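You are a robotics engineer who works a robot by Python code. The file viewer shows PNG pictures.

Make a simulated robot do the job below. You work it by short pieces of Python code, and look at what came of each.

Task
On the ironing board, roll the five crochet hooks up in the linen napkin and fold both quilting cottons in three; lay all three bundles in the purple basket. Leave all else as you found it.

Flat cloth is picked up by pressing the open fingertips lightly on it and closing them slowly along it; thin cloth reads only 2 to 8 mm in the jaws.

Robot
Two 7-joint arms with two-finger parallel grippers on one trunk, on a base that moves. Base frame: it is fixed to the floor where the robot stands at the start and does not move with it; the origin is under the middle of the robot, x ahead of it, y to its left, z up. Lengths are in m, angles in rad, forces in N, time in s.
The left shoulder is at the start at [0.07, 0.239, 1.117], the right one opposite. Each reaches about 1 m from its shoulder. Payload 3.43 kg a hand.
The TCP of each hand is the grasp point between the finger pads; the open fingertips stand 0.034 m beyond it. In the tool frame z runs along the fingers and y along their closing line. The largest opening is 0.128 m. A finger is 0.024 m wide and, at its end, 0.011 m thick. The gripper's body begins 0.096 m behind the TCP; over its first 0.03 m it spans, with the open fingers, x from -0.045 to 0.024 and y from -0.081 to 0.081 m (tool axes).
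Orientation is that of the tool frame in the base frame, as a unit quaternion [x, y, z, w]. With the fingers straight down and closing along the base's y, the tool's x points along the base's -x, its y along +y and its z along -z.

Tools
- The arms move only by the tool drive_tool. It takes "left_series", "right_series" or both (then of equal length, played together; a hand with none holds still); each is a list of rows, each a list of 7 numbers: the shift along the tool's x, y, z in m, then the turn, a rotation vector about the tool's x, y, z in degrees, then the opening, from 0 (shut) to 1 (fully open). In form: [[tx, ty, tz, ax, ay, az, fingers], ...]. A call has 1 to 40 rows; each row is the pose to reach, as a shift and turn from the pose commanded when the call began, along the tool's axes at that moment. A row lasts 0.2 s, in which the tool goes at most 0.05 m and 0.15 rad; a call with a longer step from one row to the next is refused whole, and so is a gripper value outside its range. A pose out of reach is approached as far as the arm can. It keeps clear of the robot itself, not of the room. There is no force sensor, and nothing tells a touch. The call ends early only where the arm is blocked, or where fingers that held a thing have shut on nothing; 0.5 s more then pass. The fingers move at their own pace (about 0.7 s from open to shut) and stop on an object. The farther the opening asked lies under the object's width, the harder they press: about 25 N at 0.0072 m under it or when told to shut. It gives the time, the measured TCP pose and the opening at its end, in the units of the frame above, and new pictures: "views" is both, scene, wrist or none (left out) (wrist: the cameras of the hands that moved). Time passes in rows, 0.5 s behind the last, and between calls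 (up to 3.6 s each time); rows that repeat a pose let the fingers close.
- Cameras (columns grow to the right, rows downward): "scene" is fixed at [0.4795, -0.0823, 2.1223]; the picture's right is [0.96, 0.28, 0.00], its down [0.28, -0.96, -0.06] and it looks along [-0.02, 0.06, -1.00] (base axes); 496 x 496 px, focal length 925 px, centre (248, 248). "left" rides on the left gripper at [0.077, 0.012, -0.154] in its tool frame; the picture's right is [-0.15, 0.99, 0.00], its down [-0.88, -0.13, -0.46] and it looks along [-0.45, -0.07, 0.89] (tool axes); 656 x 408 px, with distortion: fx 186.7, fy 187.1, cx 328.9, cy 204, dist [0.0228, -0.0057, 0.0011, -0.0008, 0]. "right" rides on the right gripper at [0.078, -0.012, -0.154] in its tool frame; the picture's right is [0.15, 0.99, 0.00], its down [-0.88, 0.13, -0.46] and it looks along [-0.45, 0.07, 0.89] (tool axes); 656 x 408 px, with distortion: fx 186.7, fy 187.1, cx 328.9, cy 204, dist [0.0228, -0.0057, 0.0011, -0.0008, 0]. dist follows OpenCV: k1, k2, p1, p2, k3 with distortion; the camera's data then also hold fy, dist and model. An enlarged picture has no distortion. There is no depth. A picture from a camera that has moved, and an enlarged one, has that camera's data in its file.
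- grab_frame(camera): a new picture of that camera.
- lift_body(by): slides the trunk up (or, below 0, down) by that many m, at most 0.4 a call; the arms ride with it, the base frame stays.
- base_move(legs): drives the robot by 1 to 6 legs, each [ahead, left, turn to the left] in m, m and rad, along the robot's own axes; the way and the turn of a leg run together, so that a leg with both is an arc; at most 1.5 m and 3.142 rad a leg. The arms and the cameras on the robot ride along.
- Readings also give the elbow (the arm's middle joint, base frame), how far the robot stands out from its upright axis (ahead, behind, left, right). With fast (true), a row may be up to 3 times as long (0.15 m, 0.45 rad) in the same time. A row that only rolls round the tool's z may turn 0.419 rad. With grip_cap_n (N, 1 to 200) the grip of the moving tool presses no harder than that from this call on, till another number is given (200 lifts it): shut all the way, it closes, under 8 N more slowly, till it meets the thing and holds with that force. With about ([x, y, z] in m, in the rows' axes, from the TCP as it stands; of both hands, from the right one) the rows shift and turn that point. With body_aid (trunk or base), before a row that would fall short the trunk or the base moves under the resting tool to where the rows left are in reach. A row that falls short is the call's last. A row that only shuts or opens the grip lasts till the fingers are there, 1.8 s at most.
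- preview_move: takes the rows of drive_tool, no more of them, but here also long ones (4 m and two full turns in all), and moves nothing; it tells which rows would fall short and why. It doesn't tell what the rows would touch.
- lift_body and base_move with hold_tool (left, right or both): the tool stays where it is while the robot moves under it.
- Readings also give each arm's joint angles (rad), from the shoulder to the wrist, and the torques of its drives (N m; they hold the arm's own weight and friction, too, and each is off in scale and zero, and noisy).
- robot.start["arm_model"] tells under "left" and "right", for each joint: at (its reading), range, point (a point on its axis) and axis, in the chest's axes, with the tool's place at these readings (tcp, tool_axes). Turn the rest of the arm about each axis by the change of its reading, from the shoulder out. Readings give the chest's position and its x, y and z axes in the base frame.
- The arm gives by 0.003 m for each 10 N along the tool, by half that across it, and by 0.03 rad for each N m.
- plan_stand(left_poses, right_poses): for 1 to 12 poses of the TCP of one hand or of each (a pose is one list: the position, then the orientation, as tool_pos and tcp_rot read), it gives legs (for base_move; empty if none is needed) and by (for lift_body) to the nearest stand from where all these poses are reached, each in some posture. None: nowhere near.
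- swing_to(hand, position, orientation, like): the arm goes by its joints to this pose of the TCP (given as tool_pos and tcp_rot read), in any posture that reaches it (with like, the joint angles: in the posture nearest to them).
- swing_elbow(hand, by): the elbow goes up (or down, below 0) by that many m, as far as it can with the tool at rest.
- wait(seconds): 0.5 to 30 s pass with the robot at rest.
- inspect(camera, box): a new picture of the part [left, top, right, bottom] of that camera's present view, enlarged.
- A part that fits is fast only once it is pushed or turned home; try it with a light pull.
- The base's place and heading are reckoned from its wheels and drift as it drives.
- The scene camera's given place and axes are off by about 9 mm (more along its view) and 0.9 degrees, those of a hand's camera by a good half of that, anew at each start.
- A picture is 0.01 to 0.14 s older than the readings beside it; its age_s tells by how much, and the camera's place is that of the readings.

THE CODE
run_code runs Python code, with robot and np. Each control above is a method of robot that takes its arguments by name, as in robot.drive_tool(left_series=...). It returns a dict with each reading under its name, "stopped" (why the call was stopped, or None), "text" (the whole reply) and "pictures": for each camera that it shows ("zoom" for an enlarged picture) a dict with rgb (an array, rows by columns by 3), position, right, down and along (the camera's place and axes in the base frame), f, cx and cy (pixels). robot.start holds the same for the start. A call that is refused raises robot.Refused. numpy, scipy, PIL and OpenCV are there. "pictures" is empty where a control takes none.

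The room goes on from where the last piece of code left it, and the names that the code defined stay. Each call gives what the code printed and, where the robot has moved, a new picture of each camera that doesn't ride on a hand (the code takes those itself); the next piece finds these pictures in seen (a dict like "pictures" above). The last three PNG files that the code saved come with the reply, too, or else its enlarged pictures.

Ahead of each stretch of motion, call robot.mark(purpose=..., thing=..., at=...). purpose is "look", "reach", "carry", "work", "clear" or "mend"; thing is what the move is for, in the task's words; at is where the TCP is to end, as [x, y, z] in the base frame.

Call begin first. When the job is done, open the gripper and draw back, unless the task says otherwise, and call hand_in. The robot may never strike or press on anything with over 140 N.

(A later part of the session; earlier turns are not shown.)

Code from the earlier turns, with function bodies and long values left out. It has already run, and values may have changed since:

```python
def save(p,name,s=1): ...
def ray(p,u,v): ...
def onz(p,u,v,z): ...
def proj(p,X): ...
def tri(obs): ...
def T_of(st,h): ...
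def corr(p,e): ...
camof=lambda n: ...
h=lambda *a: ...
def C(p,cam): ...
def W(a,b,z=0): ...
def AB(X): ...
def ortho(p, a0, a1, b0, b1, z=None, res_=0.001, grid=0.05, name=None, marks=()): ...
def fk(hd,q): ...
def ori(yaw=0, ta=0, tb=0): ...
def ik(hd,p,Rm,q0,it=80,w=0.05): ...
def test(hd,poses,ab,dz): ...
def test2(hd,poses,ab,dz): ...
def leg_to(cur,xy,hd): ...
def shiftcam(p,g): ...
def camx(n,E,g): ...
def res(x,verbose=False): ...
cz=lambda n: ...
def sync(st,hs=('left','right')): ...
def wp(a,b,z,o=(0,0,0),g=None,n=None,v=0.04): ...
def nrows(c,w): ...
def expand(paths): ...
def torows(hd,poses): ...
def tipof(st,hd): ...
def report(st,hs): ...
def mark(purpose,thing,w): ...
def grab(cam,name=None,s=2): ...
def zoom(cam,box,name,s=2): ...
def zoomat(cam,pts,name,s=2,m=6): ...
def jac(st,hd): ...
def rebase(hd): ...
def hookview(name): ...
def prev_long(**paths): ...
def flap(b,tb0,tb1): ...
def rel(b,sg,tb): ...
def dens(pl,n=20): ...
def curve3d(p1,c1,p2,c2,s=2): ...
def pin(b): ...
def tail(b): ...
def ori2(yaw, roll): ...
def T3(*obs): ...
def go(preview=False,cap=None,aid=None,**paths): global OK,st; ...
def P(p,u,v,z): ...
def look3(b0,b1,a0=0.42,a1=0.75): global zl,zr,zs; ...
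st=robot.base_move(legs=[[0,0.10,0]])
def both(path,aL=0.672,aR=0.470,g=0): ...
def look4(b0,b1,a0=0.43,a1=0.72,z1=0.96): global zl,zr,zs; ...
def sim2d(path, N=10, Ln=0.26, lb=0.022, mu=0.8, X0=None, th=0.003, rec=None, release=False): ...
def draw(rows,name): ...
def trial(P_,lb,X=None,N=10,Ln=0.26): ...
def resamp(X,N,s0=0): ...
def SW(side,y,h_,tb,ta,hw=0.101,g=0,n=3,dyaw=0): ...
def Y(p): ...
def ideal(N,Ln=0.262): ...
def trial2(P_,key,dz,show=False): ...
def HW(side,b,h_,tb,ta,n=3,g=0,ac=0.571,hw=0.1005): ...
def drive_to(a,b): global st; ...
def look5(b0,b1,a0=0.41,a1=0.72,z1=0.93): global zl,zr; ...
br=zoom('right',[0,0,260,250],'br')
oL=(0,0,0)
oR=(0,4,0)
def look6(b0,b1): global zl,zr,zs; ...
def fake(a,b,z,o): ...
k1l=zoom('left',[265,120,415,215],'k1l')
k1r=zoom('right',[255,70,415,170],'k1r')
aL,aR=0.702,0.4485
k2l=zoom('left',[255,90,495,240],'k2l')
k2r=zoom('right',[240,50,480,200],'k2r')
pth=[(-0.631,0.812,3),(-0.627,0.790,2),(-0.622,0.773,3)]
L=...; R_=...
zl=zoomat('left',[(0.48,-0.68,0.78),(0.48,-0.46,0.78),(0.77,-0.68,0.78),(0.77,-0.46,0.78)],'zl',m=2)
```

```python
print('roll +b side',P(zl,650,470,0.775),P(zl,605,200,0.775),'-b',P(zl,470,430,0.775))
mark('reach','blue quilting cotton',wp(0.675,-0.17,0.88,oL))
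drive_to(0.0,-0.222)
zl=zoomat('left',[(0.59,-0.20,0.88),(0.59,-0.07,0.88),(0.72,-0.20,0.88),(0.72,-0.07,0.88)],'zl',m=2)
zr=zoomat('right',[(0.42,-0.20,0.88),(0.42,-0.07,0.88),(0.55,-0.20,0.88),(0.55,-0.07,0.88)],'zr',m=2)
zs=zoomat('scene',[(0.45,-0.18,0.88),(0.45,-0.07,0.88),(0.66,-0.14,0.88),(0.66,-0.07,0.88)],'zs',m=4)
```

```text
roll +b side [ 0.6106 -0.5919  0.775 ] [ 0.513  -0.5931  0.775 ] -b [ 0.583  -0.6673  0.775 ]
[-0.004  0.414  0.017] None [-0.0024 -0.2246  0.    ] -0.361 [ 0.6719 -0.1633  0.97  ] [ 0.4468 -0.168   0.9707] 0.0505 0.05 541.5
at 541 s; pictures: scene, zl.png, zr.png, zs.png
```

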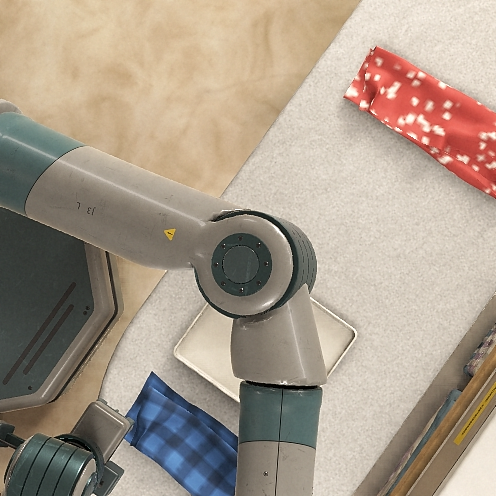

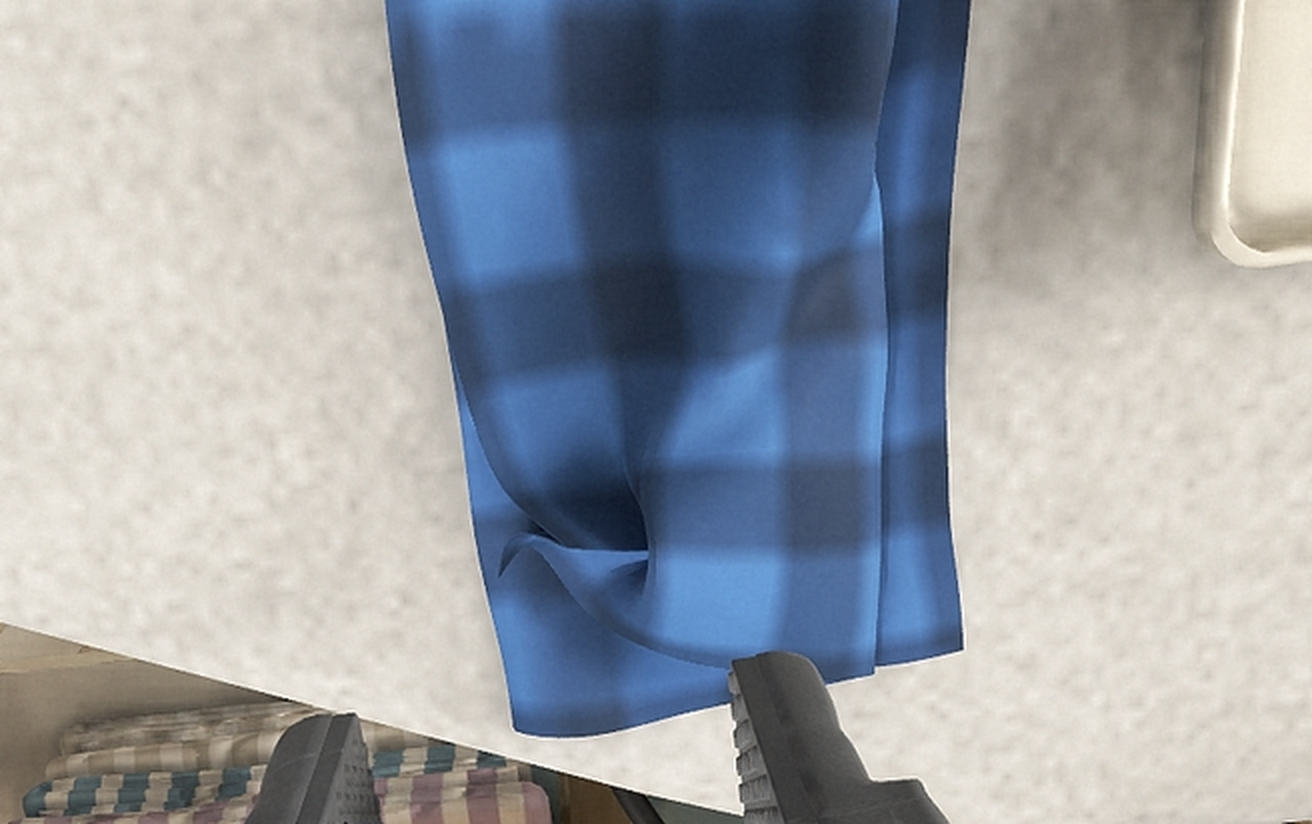

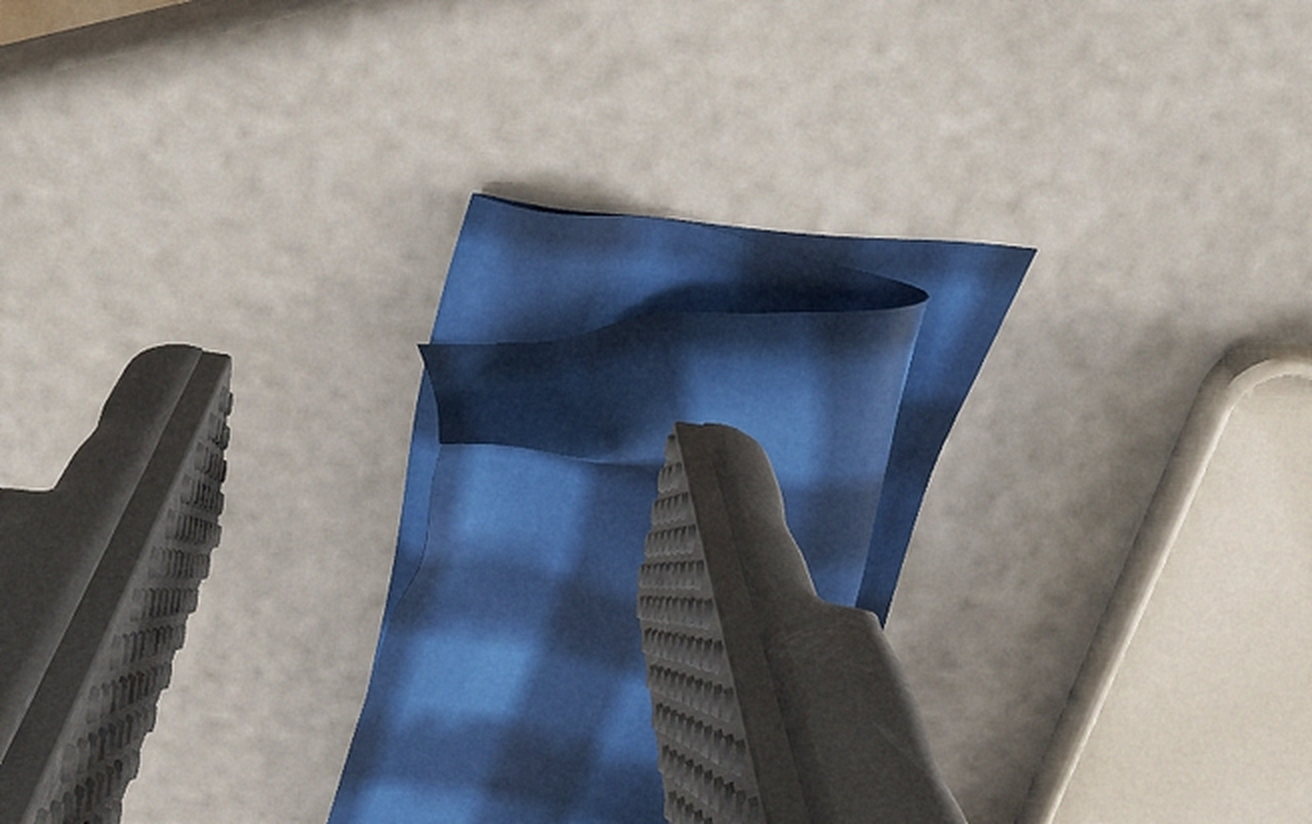

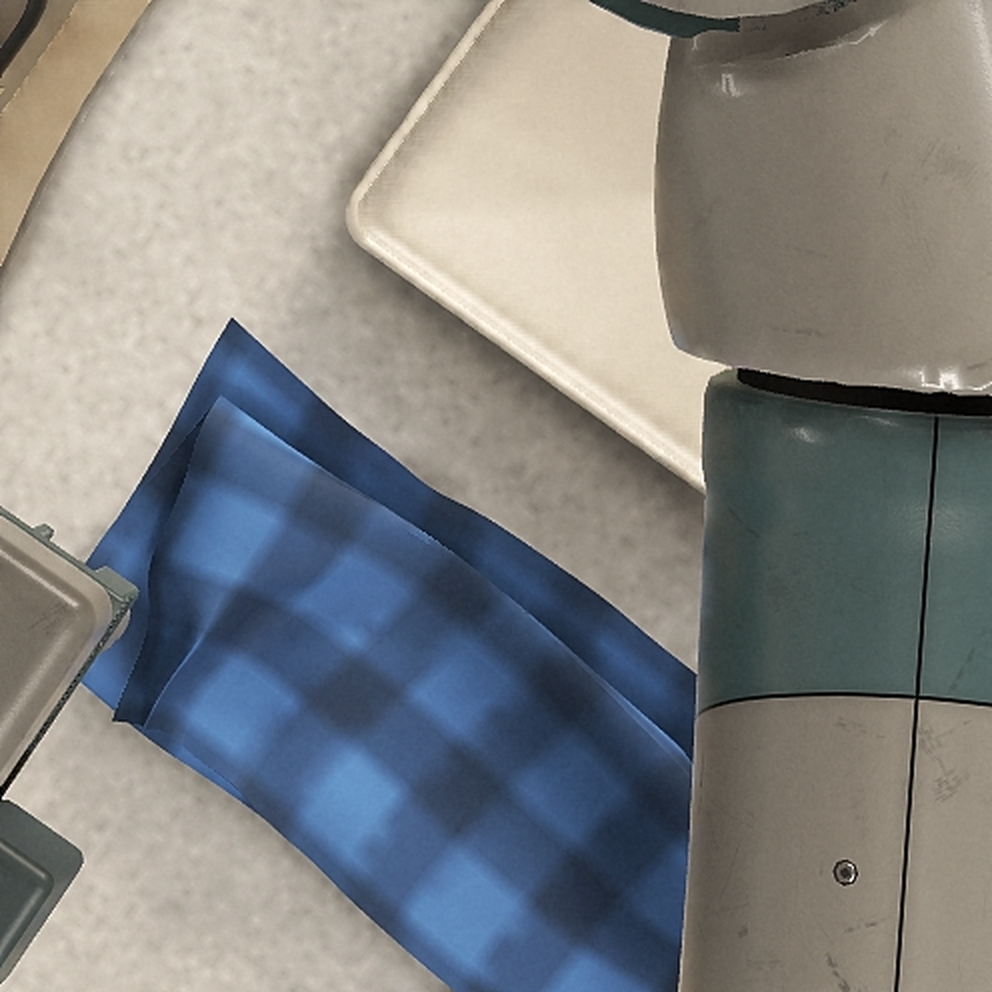

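```python
print('near crease',[P(zr,*q,0.883) for q in [(473,193),(432,340),(400,520),(368,690)]])
print('near free corner',P(zr,1036,250,0.8795),'scene',P(zs,232,318,0.8795))
print('near top corner',[P(zr,417,344,z) for z in (0.885,0.895)],P(zs,113,720,0.89),'pleat',P(zr,440,443,0.905),P(zs,146,728,0.905))
print('far crease',[P(zl,*q,0.883) for q in [(514,730),(490,610),(470,500),(440,310)]])
print('far top',[P(zl,499,577,z) for z in (0.885,0.895,0.905)],[P(zl,520,533,z) for z in (0.895,0.905)],P(zl,490,460,0.885),P(zl,650,550,0.895))
print('far free corner',P(zl,963,650,0.8795))
```

```text
near crease [array([ 0.4405, -0.1679,  0.883 ]), array([ 0.4662, -0.1706,  0.883 ]), array([ 0.5006, -0.1712,  0.883 ]), array([ 0.5373, -0.1721,  0.883 ])]
near free corner [ 0.435  -0.0763  0.8795] scene [ 0.4393 -0.0774  0.8795]
near top corner [array([ 0.4665, -0.173 ,  0.885 ]), array([ 0.4623, -0.173 ,  0.895 ])] [ 0.4731 -0.1725  0.89  ] pleat [ 0.4739 -0.1671  0.905 ] [ 0.4809 -0.1663  0.905 ]
far crease [array([ 0.7031, -0.1745,  0.883 ]), array([ 0.6774, -0.1756,  0.883 ]), array([ 0.6556, -0.1761,  0.883 ]), array([ 0.6214, -0.1761,  0.883 ])]
far top [array([ 0.6704, -0.1727,  0.885 ]), array([ 0.6675, -0.172 ,  0.895 ]), array([ 0.6645, -0.1713,  0.905 ])] [array([ 0.6598, -0.167 ,  0.895 ]), array([ 0.6571, -0.1665,  0.905 ])] [ 0.6482 -0.1711  0.885 ] [ 0.6661 -0.1439  0.895 ]
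far free corner [ 0.6993 -0.0834  0.8795]
at 541 s; pictures: none, as the robot has not moved
```

```python
rebase('left'); rebase('right')
aL,aR=0.669,0.470; oL=(0,0,0); oR=(0,6,0)
L=[wp(aL,-0.1696,0.91,oL,g=0.036,n=3),wp(aL,-0.1696,0.8795,oL,g=0.036,n=4),wp(aL,-0.1535,0.8795,oL,g=0.0,n=7),wp(aL,-0.1535,0.8795,oL,g=0.0,n=1)]
R_=[wp(aR,-0.165,0.91,oR,g=0.036,n=3),wp(aR,-0.165,0.8805,oR,g=0.036,n=4),wp(aR,-0.149,0.8805,oR,g=0.0,n=7),wp(aR,-0.149,0.8805,oR,g=0.0,n=1)]
mark('reach','blue quilting cotton',L[-1])
prev_long(left=L,right=R_)
go(left=L,right=R_,cap=200)
if OK and min(st['left_finger_gap'],st['right_finger_gap'])>0.0012:
    mark('carry','blue quilting cotton',wp(aL,-0.57,0.77,oL))
    go(left=[wp(aL,-0.145,0.912,oL,g=0,n=4)],right=[wp(aR,-0.141,0.912,oR,g=0,n=4)])
zl=zoomat('left',[(0.56,-0.19,0.88),(0.56,-0.07,0.88),(0.72,-0.19,0.88),(0.72,-0.07,0.88)],'zl',m=2)
zr=zoomat('right',[(0.42,-0.19,0.88),(0.42,-0.07,0.88),(0.56,-0.19,0.88),(0.56,-0.07,0.88)],'zr',m=2)
zs=zoomat('scene',[(0.45,-0.18,0.88),(0.45,-0.07,0.88),(0.66,-0.14,0.88),(0.66,-0.07,0.88)],'zs',m=4)
```

```text
every row is in reach
left tip [ 0.6694 -0.155   0.8821] err [ 0.3023 -1.2026  2.6   ] mm rot [-0.6 -0.   0.1] gap 0.0079 
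   q [1.763, 0.332, -1.789, 1.433, 1.772, -1.435, 1.072] tau [23.8, 0.63, 4.01, -0.09, -0.37, -0.48, 0.03]
right tip [ 0.4697 -0.1493  0.8824] err [-0.2191 -0.1401  1.8863] mm rot [-0.2  0.2  0.1] gap 0.0053 
   q [1.712, 0.119, -1.621, 1.953, -1.553, 1.518, -1.311] tau [22.84, -1.31, 10.36, -2.63, 0.01, -0.27, 0.11]
stopped None clock 544.7 chest z 1.1174
left tip [ 0.6691 -0.1439  0.9119] err [ 0.1451  1.3349 -0.1   ] mm rot [-0.3  0.2  0.2] gap 0.0016 
   q [1.798, 0.353, -1.763, 1.435, 1.798, -1.484, 1.056] tau [27.27, -1.62, 6.4, 0.24, 0.18, -0.03, 0.09]
right tip [ 0.4697 -0.1398  0.912 ] err [-0.2284  1.352  -0.0137] mm rot [-0.2  0.2  0.1] gap 0.0017 
   q [1.752, 0.099, -1.58, 1.925, -1.499, 1.548, -1.319] tau [24.89, 0.59, 11.67, -3.01, 0.08, 0.34, 0.06]
stopped None clock 546.8 chest z 1.1173
at 547 s; pictures: scene, zl.png, zr.png, zs.png
```

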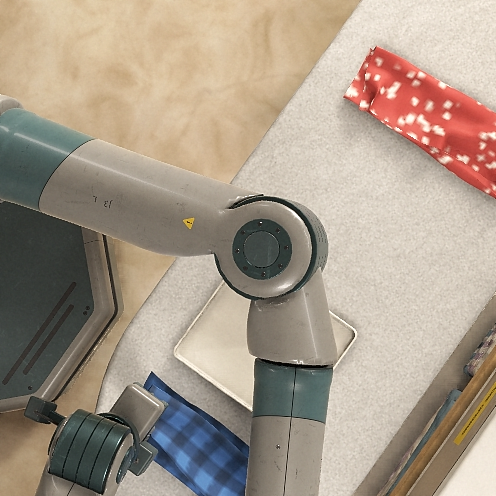

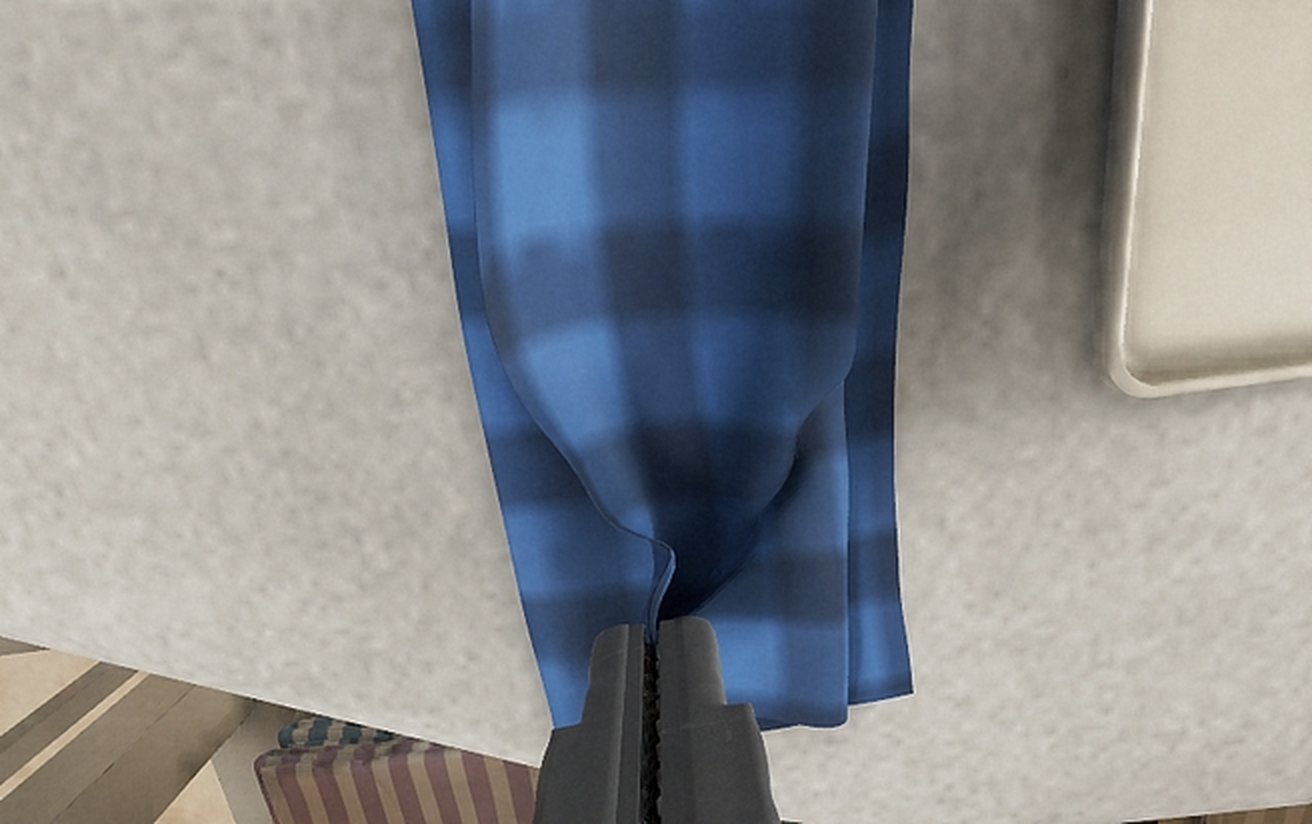

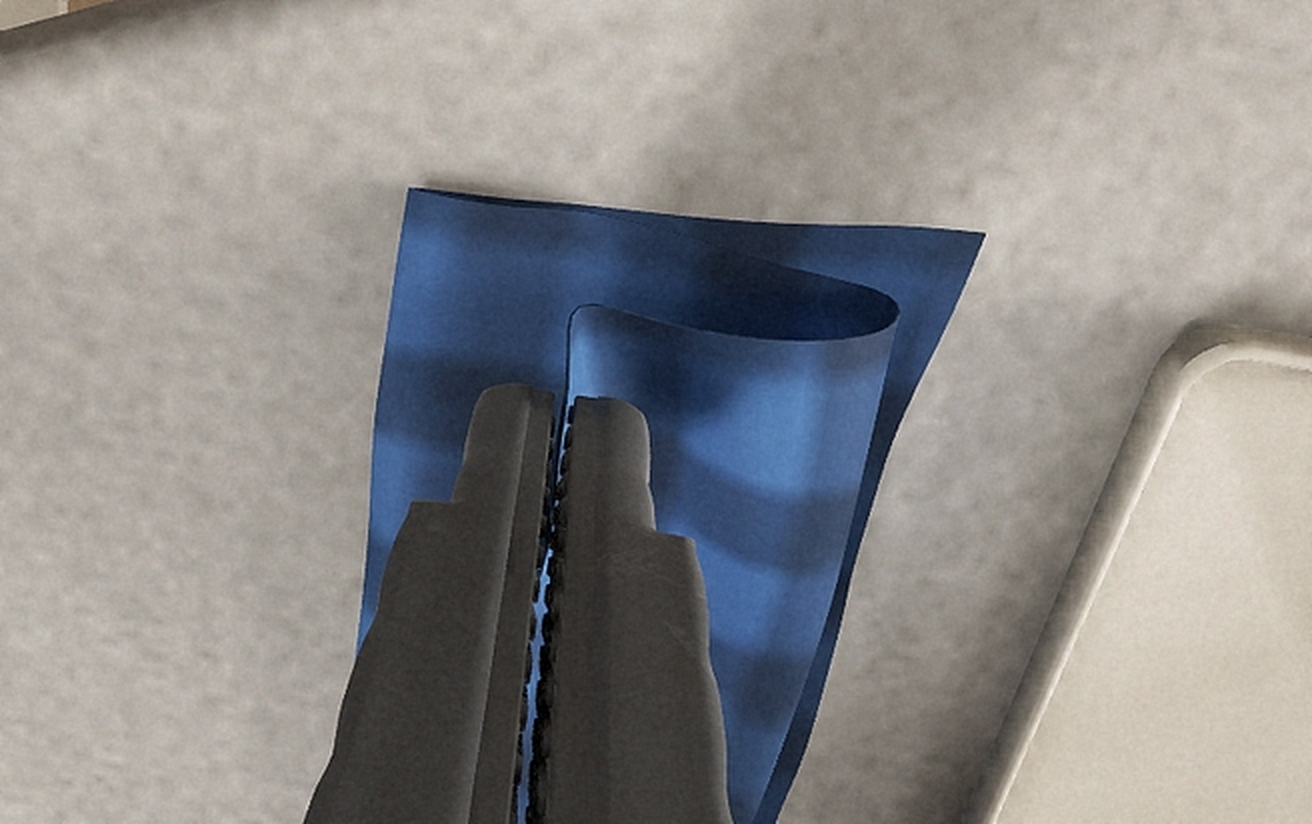

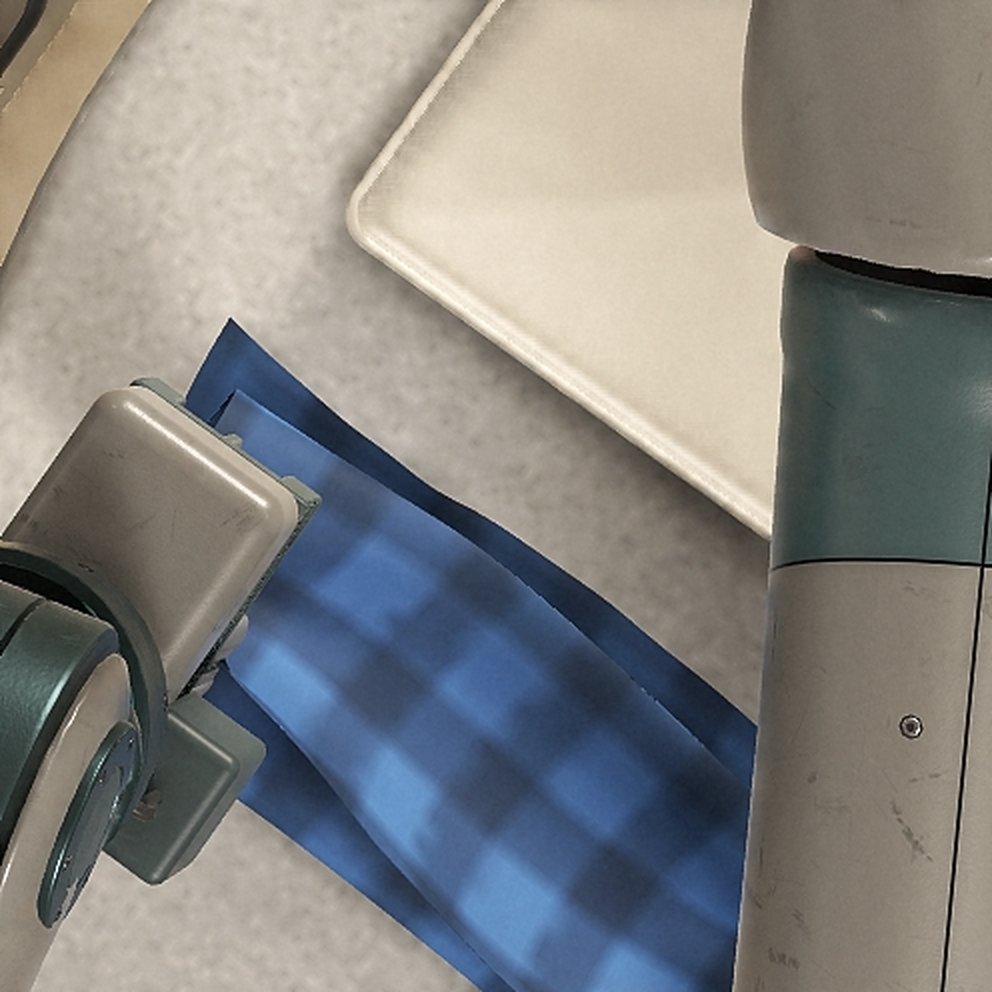

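```python
L=[wp(aL,-0.155,0.889,oL,g=0,n=3),wp(aL,-0.158,0.889,oL,g=0.016,n=3),wp(aL,-0.195,0.888,oL,g=0.02,n=4),wp(aL+0.005,-0.198,0.925,oL,g=0.03,n=2),wp(0.69,-0.172,0.96,(-90,0,0),g=0.046)]
R_=[wp(aR,-0.151,0.890,oR,g=0,n=3),wp(aR,-0.154,0.890,oR,g=0.016,n=3),wp(aR,-0.191,0.889,oR,g=0.02,n=4),wp(aR-0.005,-0.194,0.925,oR,g=0.03,n=2),wp(0.462,-0.168,0.945,(-90,0,0),g=0.046)]
mark('mend','blue quilting cotton',L[-1])
prev_long(left=L,right=R_)
go(left=L,right=R_)
zl=zoomat('left',[(0.60,-0.20,0.88),(0.60,-0.10,0.88),(0.72,-0.20,0.88),(0.72,-0.10,0.88)],'zl',m=2)
zr=zoomat('right',[(0.42,-0.20,0.88),(0.42,-0.10,0.88),(0.54,-0.20,0.88),(0.54,-0.10,0.88)],'zr',m=2)
zl2=zoomat('left',[(0.42,-0.19,0.88),(0.42,-0.08,0.88),(0.72,-0.19,0.88),(0.72,-0.08,0.88)],'zl2',m=2)
```

```text
every row is in reach
left tip [ 0.6896 -0.1717  0.9595] err [-0.4959  0.2714 -0.5   ] mm rot [-0.  -0.2 -0.1] gap 0.0463 
   q [1.794, 0.262, -1.639, 1.276, 1.773, -1.62, -0.562] tau [28.24, -0.26, 6.47, -0.47, 0.27, -0.01, -0.03]
right tip [ 0.4618 -0.1667  0.9451] err [-0.1745  1.4327  0.1   ] mm rot [-0.2  0.   0. ] gap 0.0451 
   q [1.869, 0.169, -1.623, 1.911, -1.299, 1.477, 0.152] tau [25.42, 0.88, 11.89, -3.94, 0.12, 0.26, 0.02]
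stopped None clock 552.7 chest z 1.1169
at 553 s; pictures: scene, zl.png, zr.png, zl2.png
```

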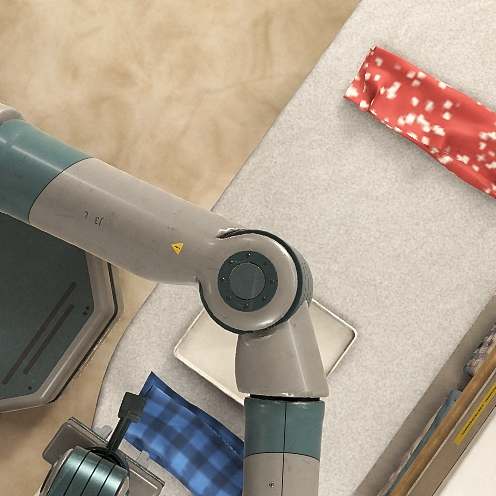

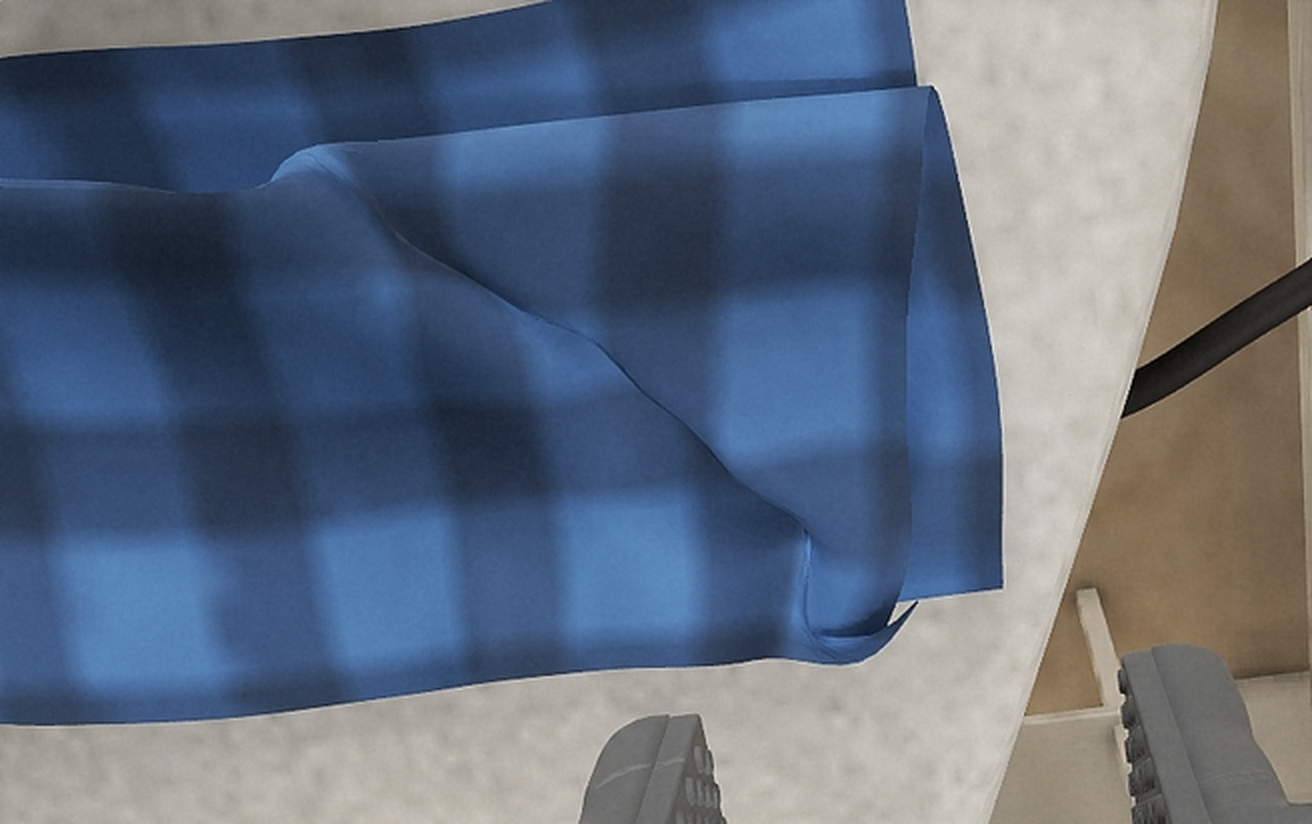

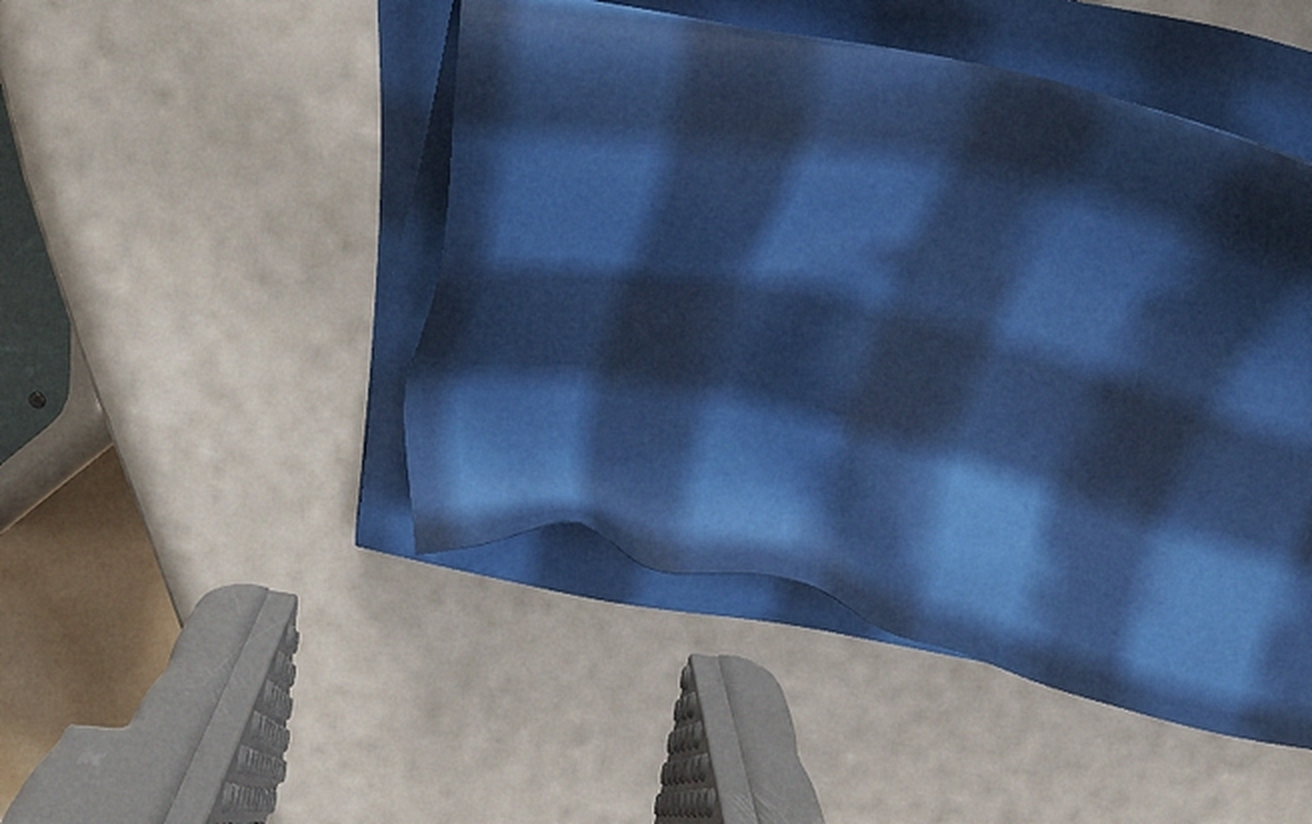

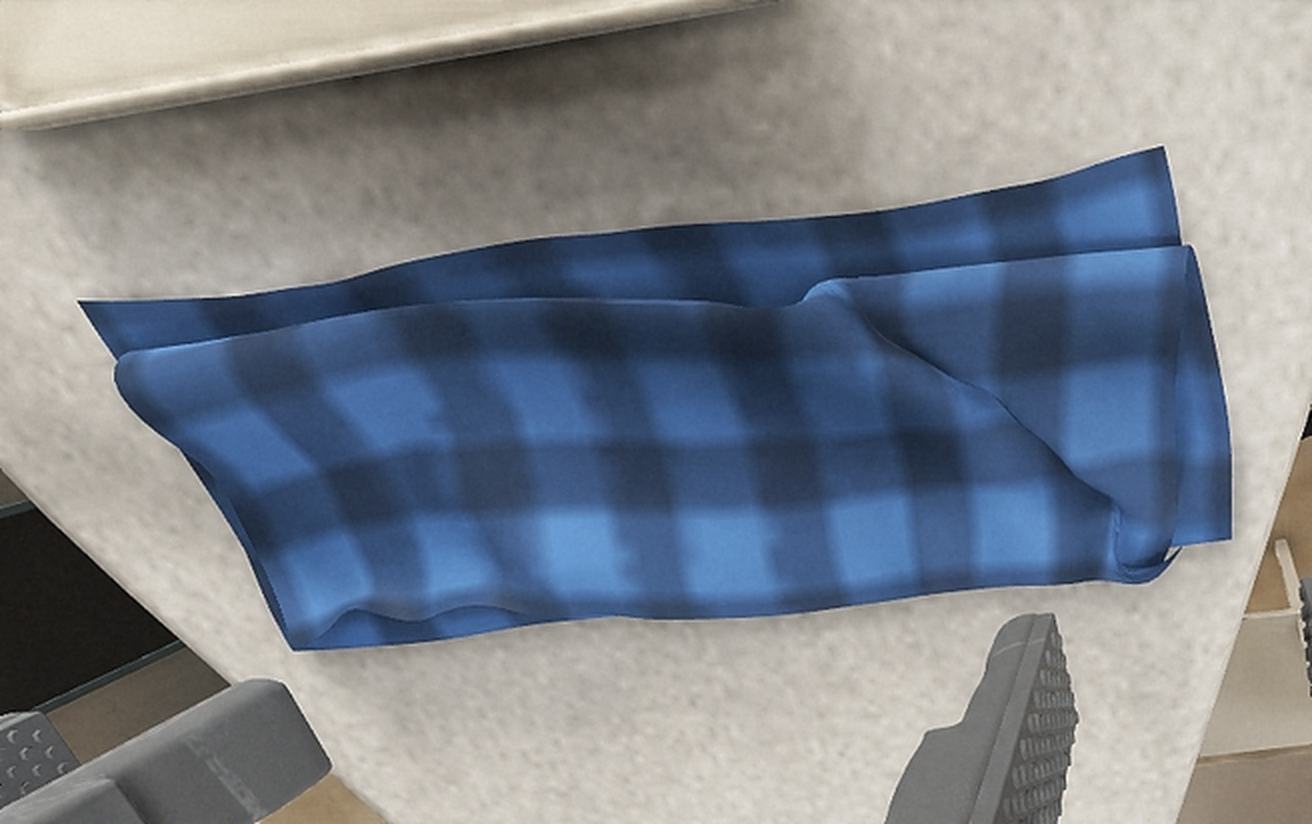

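```python
print('near crease corner',T3((zr,356,544),(zl2,293,650)),'top corner',T3((zr,417,553),(zl2,317,641)),'top bump',T3((zr,575,521),(zl2,355,608)))
print('crease',[P(zr,*q,0.88) for q in [(356,544),(600,600),(800,627),(985,661)]])
print('far crease corner',P(zl,1003,588,0.88),P(zl,905,600,0.88),'top',[P(zl,*q,0.888) for q in [(918,602),(840,664),(700,665),(500,682)]])
```

```text
near crease corner (array([ 0.4412, -0.1698,  0.8806]), [0.0, 0.0]) top corner (array([ 0.4507, -0.1685,  0.8823]), [0.0007, 0.0007]) top bump (array([ 0.4731, -0.1583,  0.89  ]), [0.0001, 0.0001])
crease [array([ 0.4412, -0.17  ,  0.88  ]), array([ 0.4796, -0.1732,  0.88  ]), array([ 0.5113, -0.1728,  0.88  ]), array([ 0.5415, -0.1739,  0.88  ])]
far crease corner [ 0.703  -0.1774  0.88  ] [ 0.6878 -0.177   0.88  ] top [array([ 0.6901, -0.1749,  0.888 ]), array([ 0.6769, -0.1829,  0.888 ]), array([ 0.6557, -0.1799,  0.888 ]), array([ 0.6247, -0.178 ,  0.888 ])]
at 553 s; pictures: none, as the robot has not moved
```

```python
o9=(-90,0,0)
R_=[wp(0.470,-0.1672,0.895,o9,g=0.047,n=3),wp(0.470,-0.1672,0.8790,o9,g=0.047,n=3),wp(0.4915,-0.1675,0.8792,o9,g=0.0,n=7),wp(0.4915,-0.1675,0.8792,o9,g=0.0,n=1)]
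mark('reach','blue quilting cotton',R_[-1])
go(right=R_,cap=200)
if OK and st['right_finger_gap']>0.0012:
    L=[wp(0.676,-0.1772,0.915,o9,g=0.047,n=4),wp(0.674,-0.1772,0.892,o9,g=0.047,n=2)]
    R_=[wp(0.488,-0.167,0.889,(-90,20,0),g=0,n=4),wp(0.487,-0.167,0.890,(-90,24,0),g=0,n=2)]
    mark('reach','blue quilting cotton',wp(0.6525,-0.177,0.879,o9))
    go(left=L,right=R_)
zl=zoomat('left',[(0.60,-0.20,0.88),(0.60,-0.10,0.88),(0.72,-0.20,0.88),(0.72,-0.10,0.88)],'zl',m=2)
zl2=zoomat('left',[(0.44,-0.19,0.88),(0.44,-0.08,0.88),(0.58,-0.19,0.88),(0.58,-0.08,0.88)],'zl2',m=2)
zr=zoomat('right',[(0.44,-0.20,0.88),(0.44,-0.10,0.88),(0.56,-0.20,0.88),(0.56,-0.10,0.88)],'zr',m=2)
```

```text
right tip [ 0.4905 -0.166   0.8812] err [-0.9279  1.3811  2.    ] mm rot [0.2 0.1 0.3] gap 0.0016 
   q [1.765, 0.168, -1.695, 1.859, -1.414, 1.428, 0.093] tau [24.29, 1.33, 9.83, -3.43, -0.33, 0.36, 0.06]
stopped None clock 555.8 chest z 1.1169
left tip [ 0.6741 -0.1767  0.8919] err [-0.0176  0.4458 -0.1   ] mm rot [-0.  -0.2 -0.1] gap 0.0463 
   q [1.716, 0.284, -1.682, 1.379, 1.716, -1.525, -0.489] tau [28.88, -1.28, 6.32, 0.61, 0.23, 0.1, 0.01]
right tip [ 0.4873 -0.1654  0.8902] err [0.3853 1.5946 0.2395] mm rot [ 0.   0.1 -0.1] gap 0.0016 
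   q [1.88, 0.093, -1.792, 2.155, -1.794, 1.44, 0.52] tau [24.51, 0.99, 10.32, -2.84, -0.33, 0.6, 0.09]
stopped None clock 557.4 chest z 1.1174
at 557 s; pictures: scene, zl.png, zl2.png, zr.png
```

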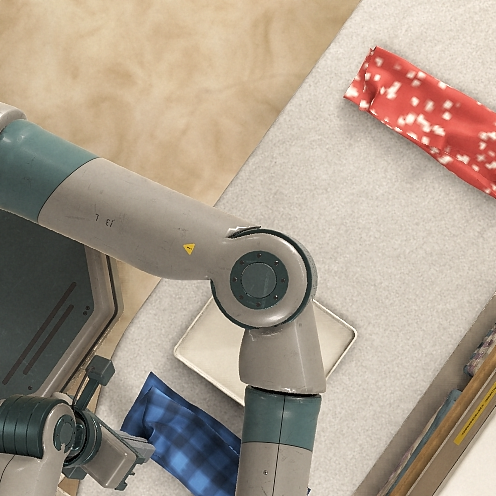

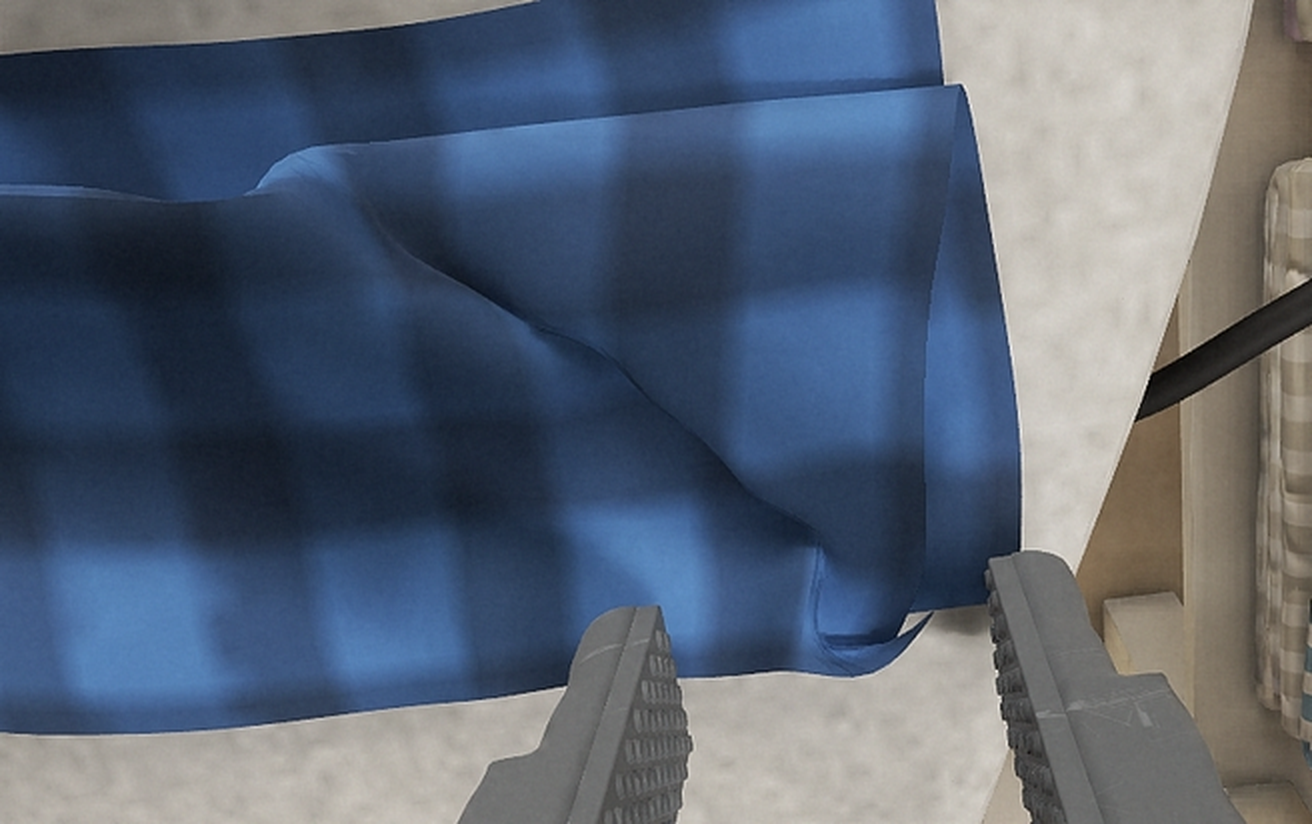

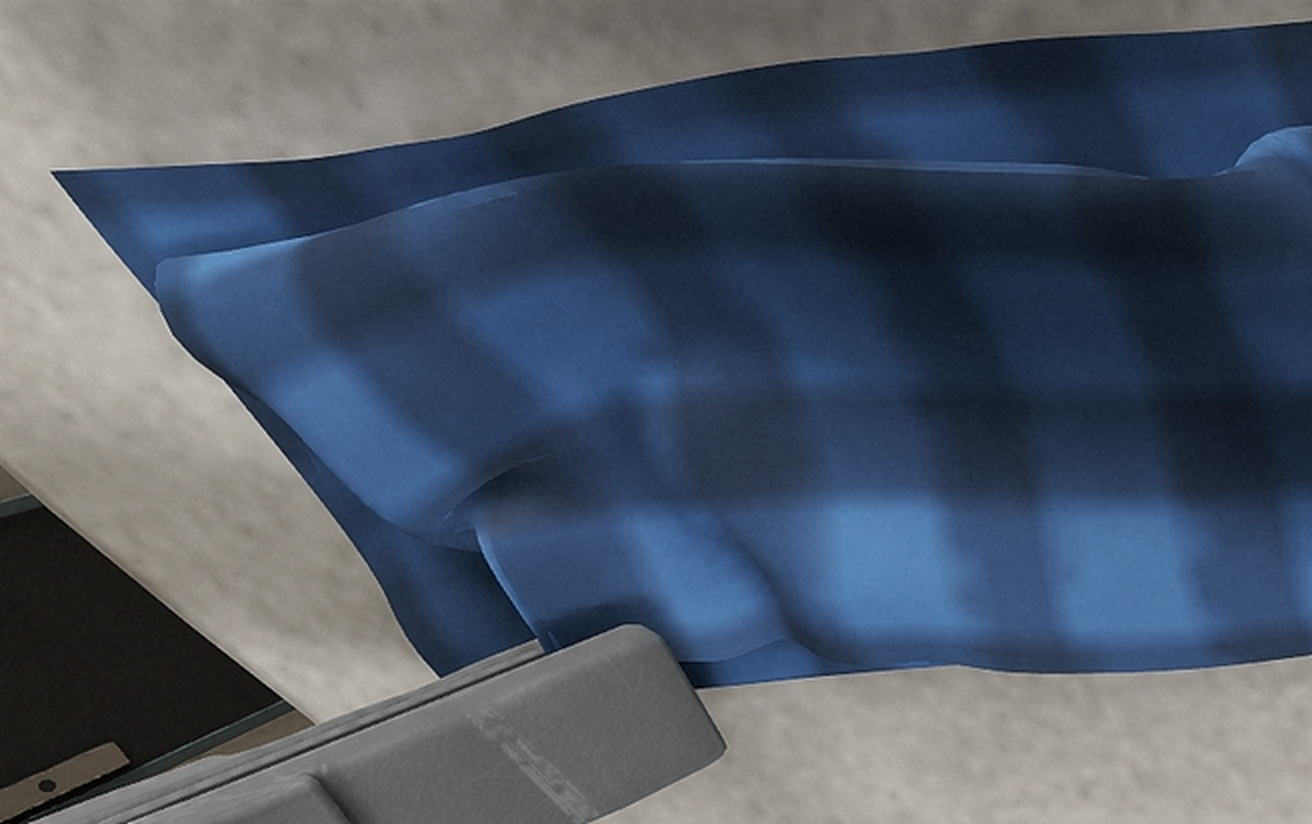

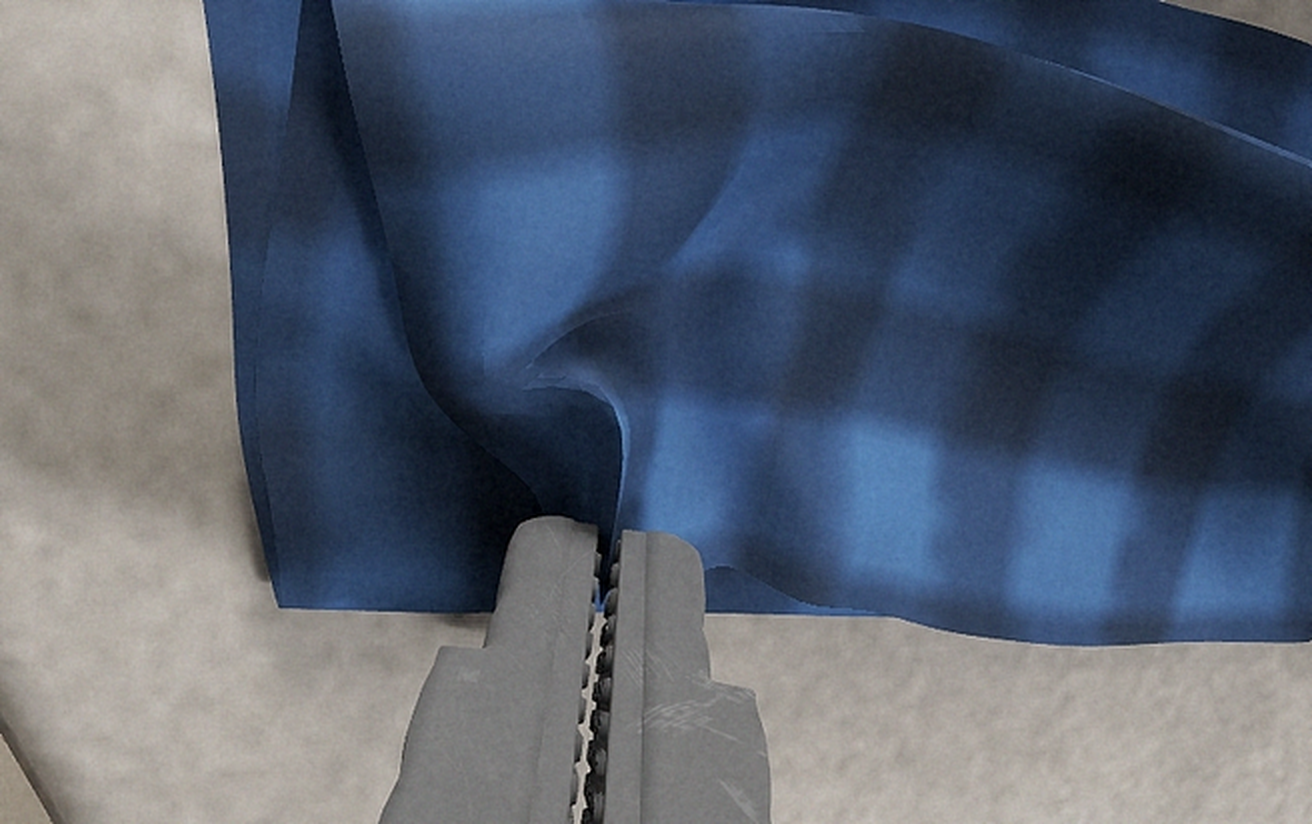

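```python
ot=(-90,-1.5,0)
L=[wp(0.679,-0.1765,0.888,ot,g=0.058,n=2),wp(0.679,-0.1765,0.8785,ot,g=0.058,n=3),wp(0.652,-0.1765,0.8785,ot,g=0.0,n=10),wp(0.652,-0.1765,0.8785,ot,g=0.0,n=1)]
go(left=L[:2],cap=200)
go(left=L[2:],cap=200)
zl=zoomat('left',[(0.60,-0.20,0.88),(0.60,-0.10,0.88),(0.72,-0.20,0.88),(0.72,-0.10,0.88)],'zl',m=2)
```

```text
left tip [ 0.6787 -0.1767  0.8805] err [-0.4412 -0.035   2.0117] mm rot [-0.4 -0.2 -0.1] gap 0.0584 
   q [1.693, 0.272, -1.682, 1.335, 1.721, -1.527, -0.522] tau [26.2, -0.79, 6.18, 0.45, -0.09, 0.2, 0.05]
stopped None clock 558.7 chest z 1.1175
left tip [ 0.6533 -0.1765  0.8811] err [ 1.0555 -0.0241  2.6117] mm rot [-0.1 -0.4 -0.2] gap 0.0062 
   q [1.698, 0.304, -1.677, 1.445, 1.712, -1.527, -0.443] tau [23.96, -0.61, 5.38, 1.65, 1.08, -0.19, 0.12]
stopped None clock 561.1 chest z 1.1174
at 561 s; pictures: scene, zl.png
```

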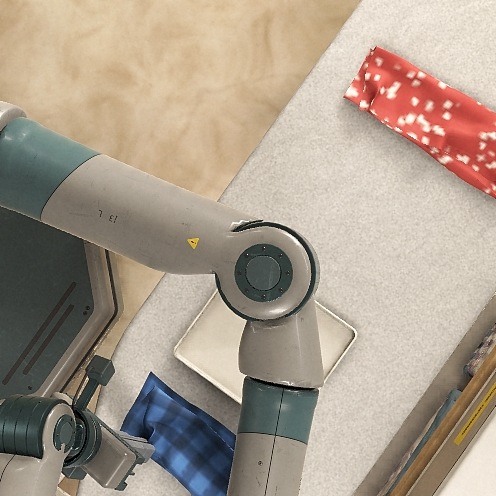

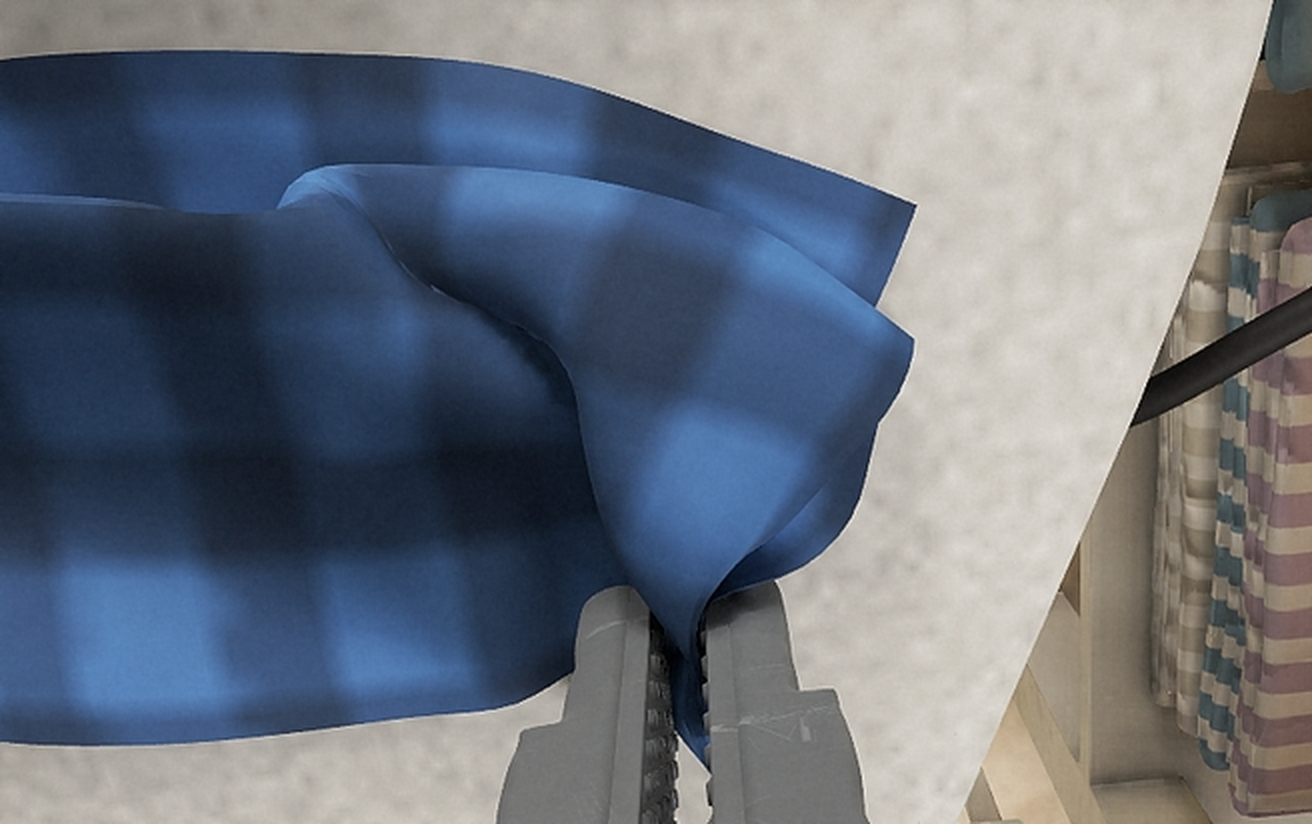

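```python
zr=zoomat('right',[(0.43,-0.20,0.88),(0.43,-0.10,0.88),(0.56,-0.20,0.88),(0.56,-0.10,0.88)],'zr',m=2)
ortho(zr,0.42,0.56,-0.20,-0.10,0.88,0.0002,0.01,'a.png')
```

```text
at 561 s; pictures: zr.png, a.png
```

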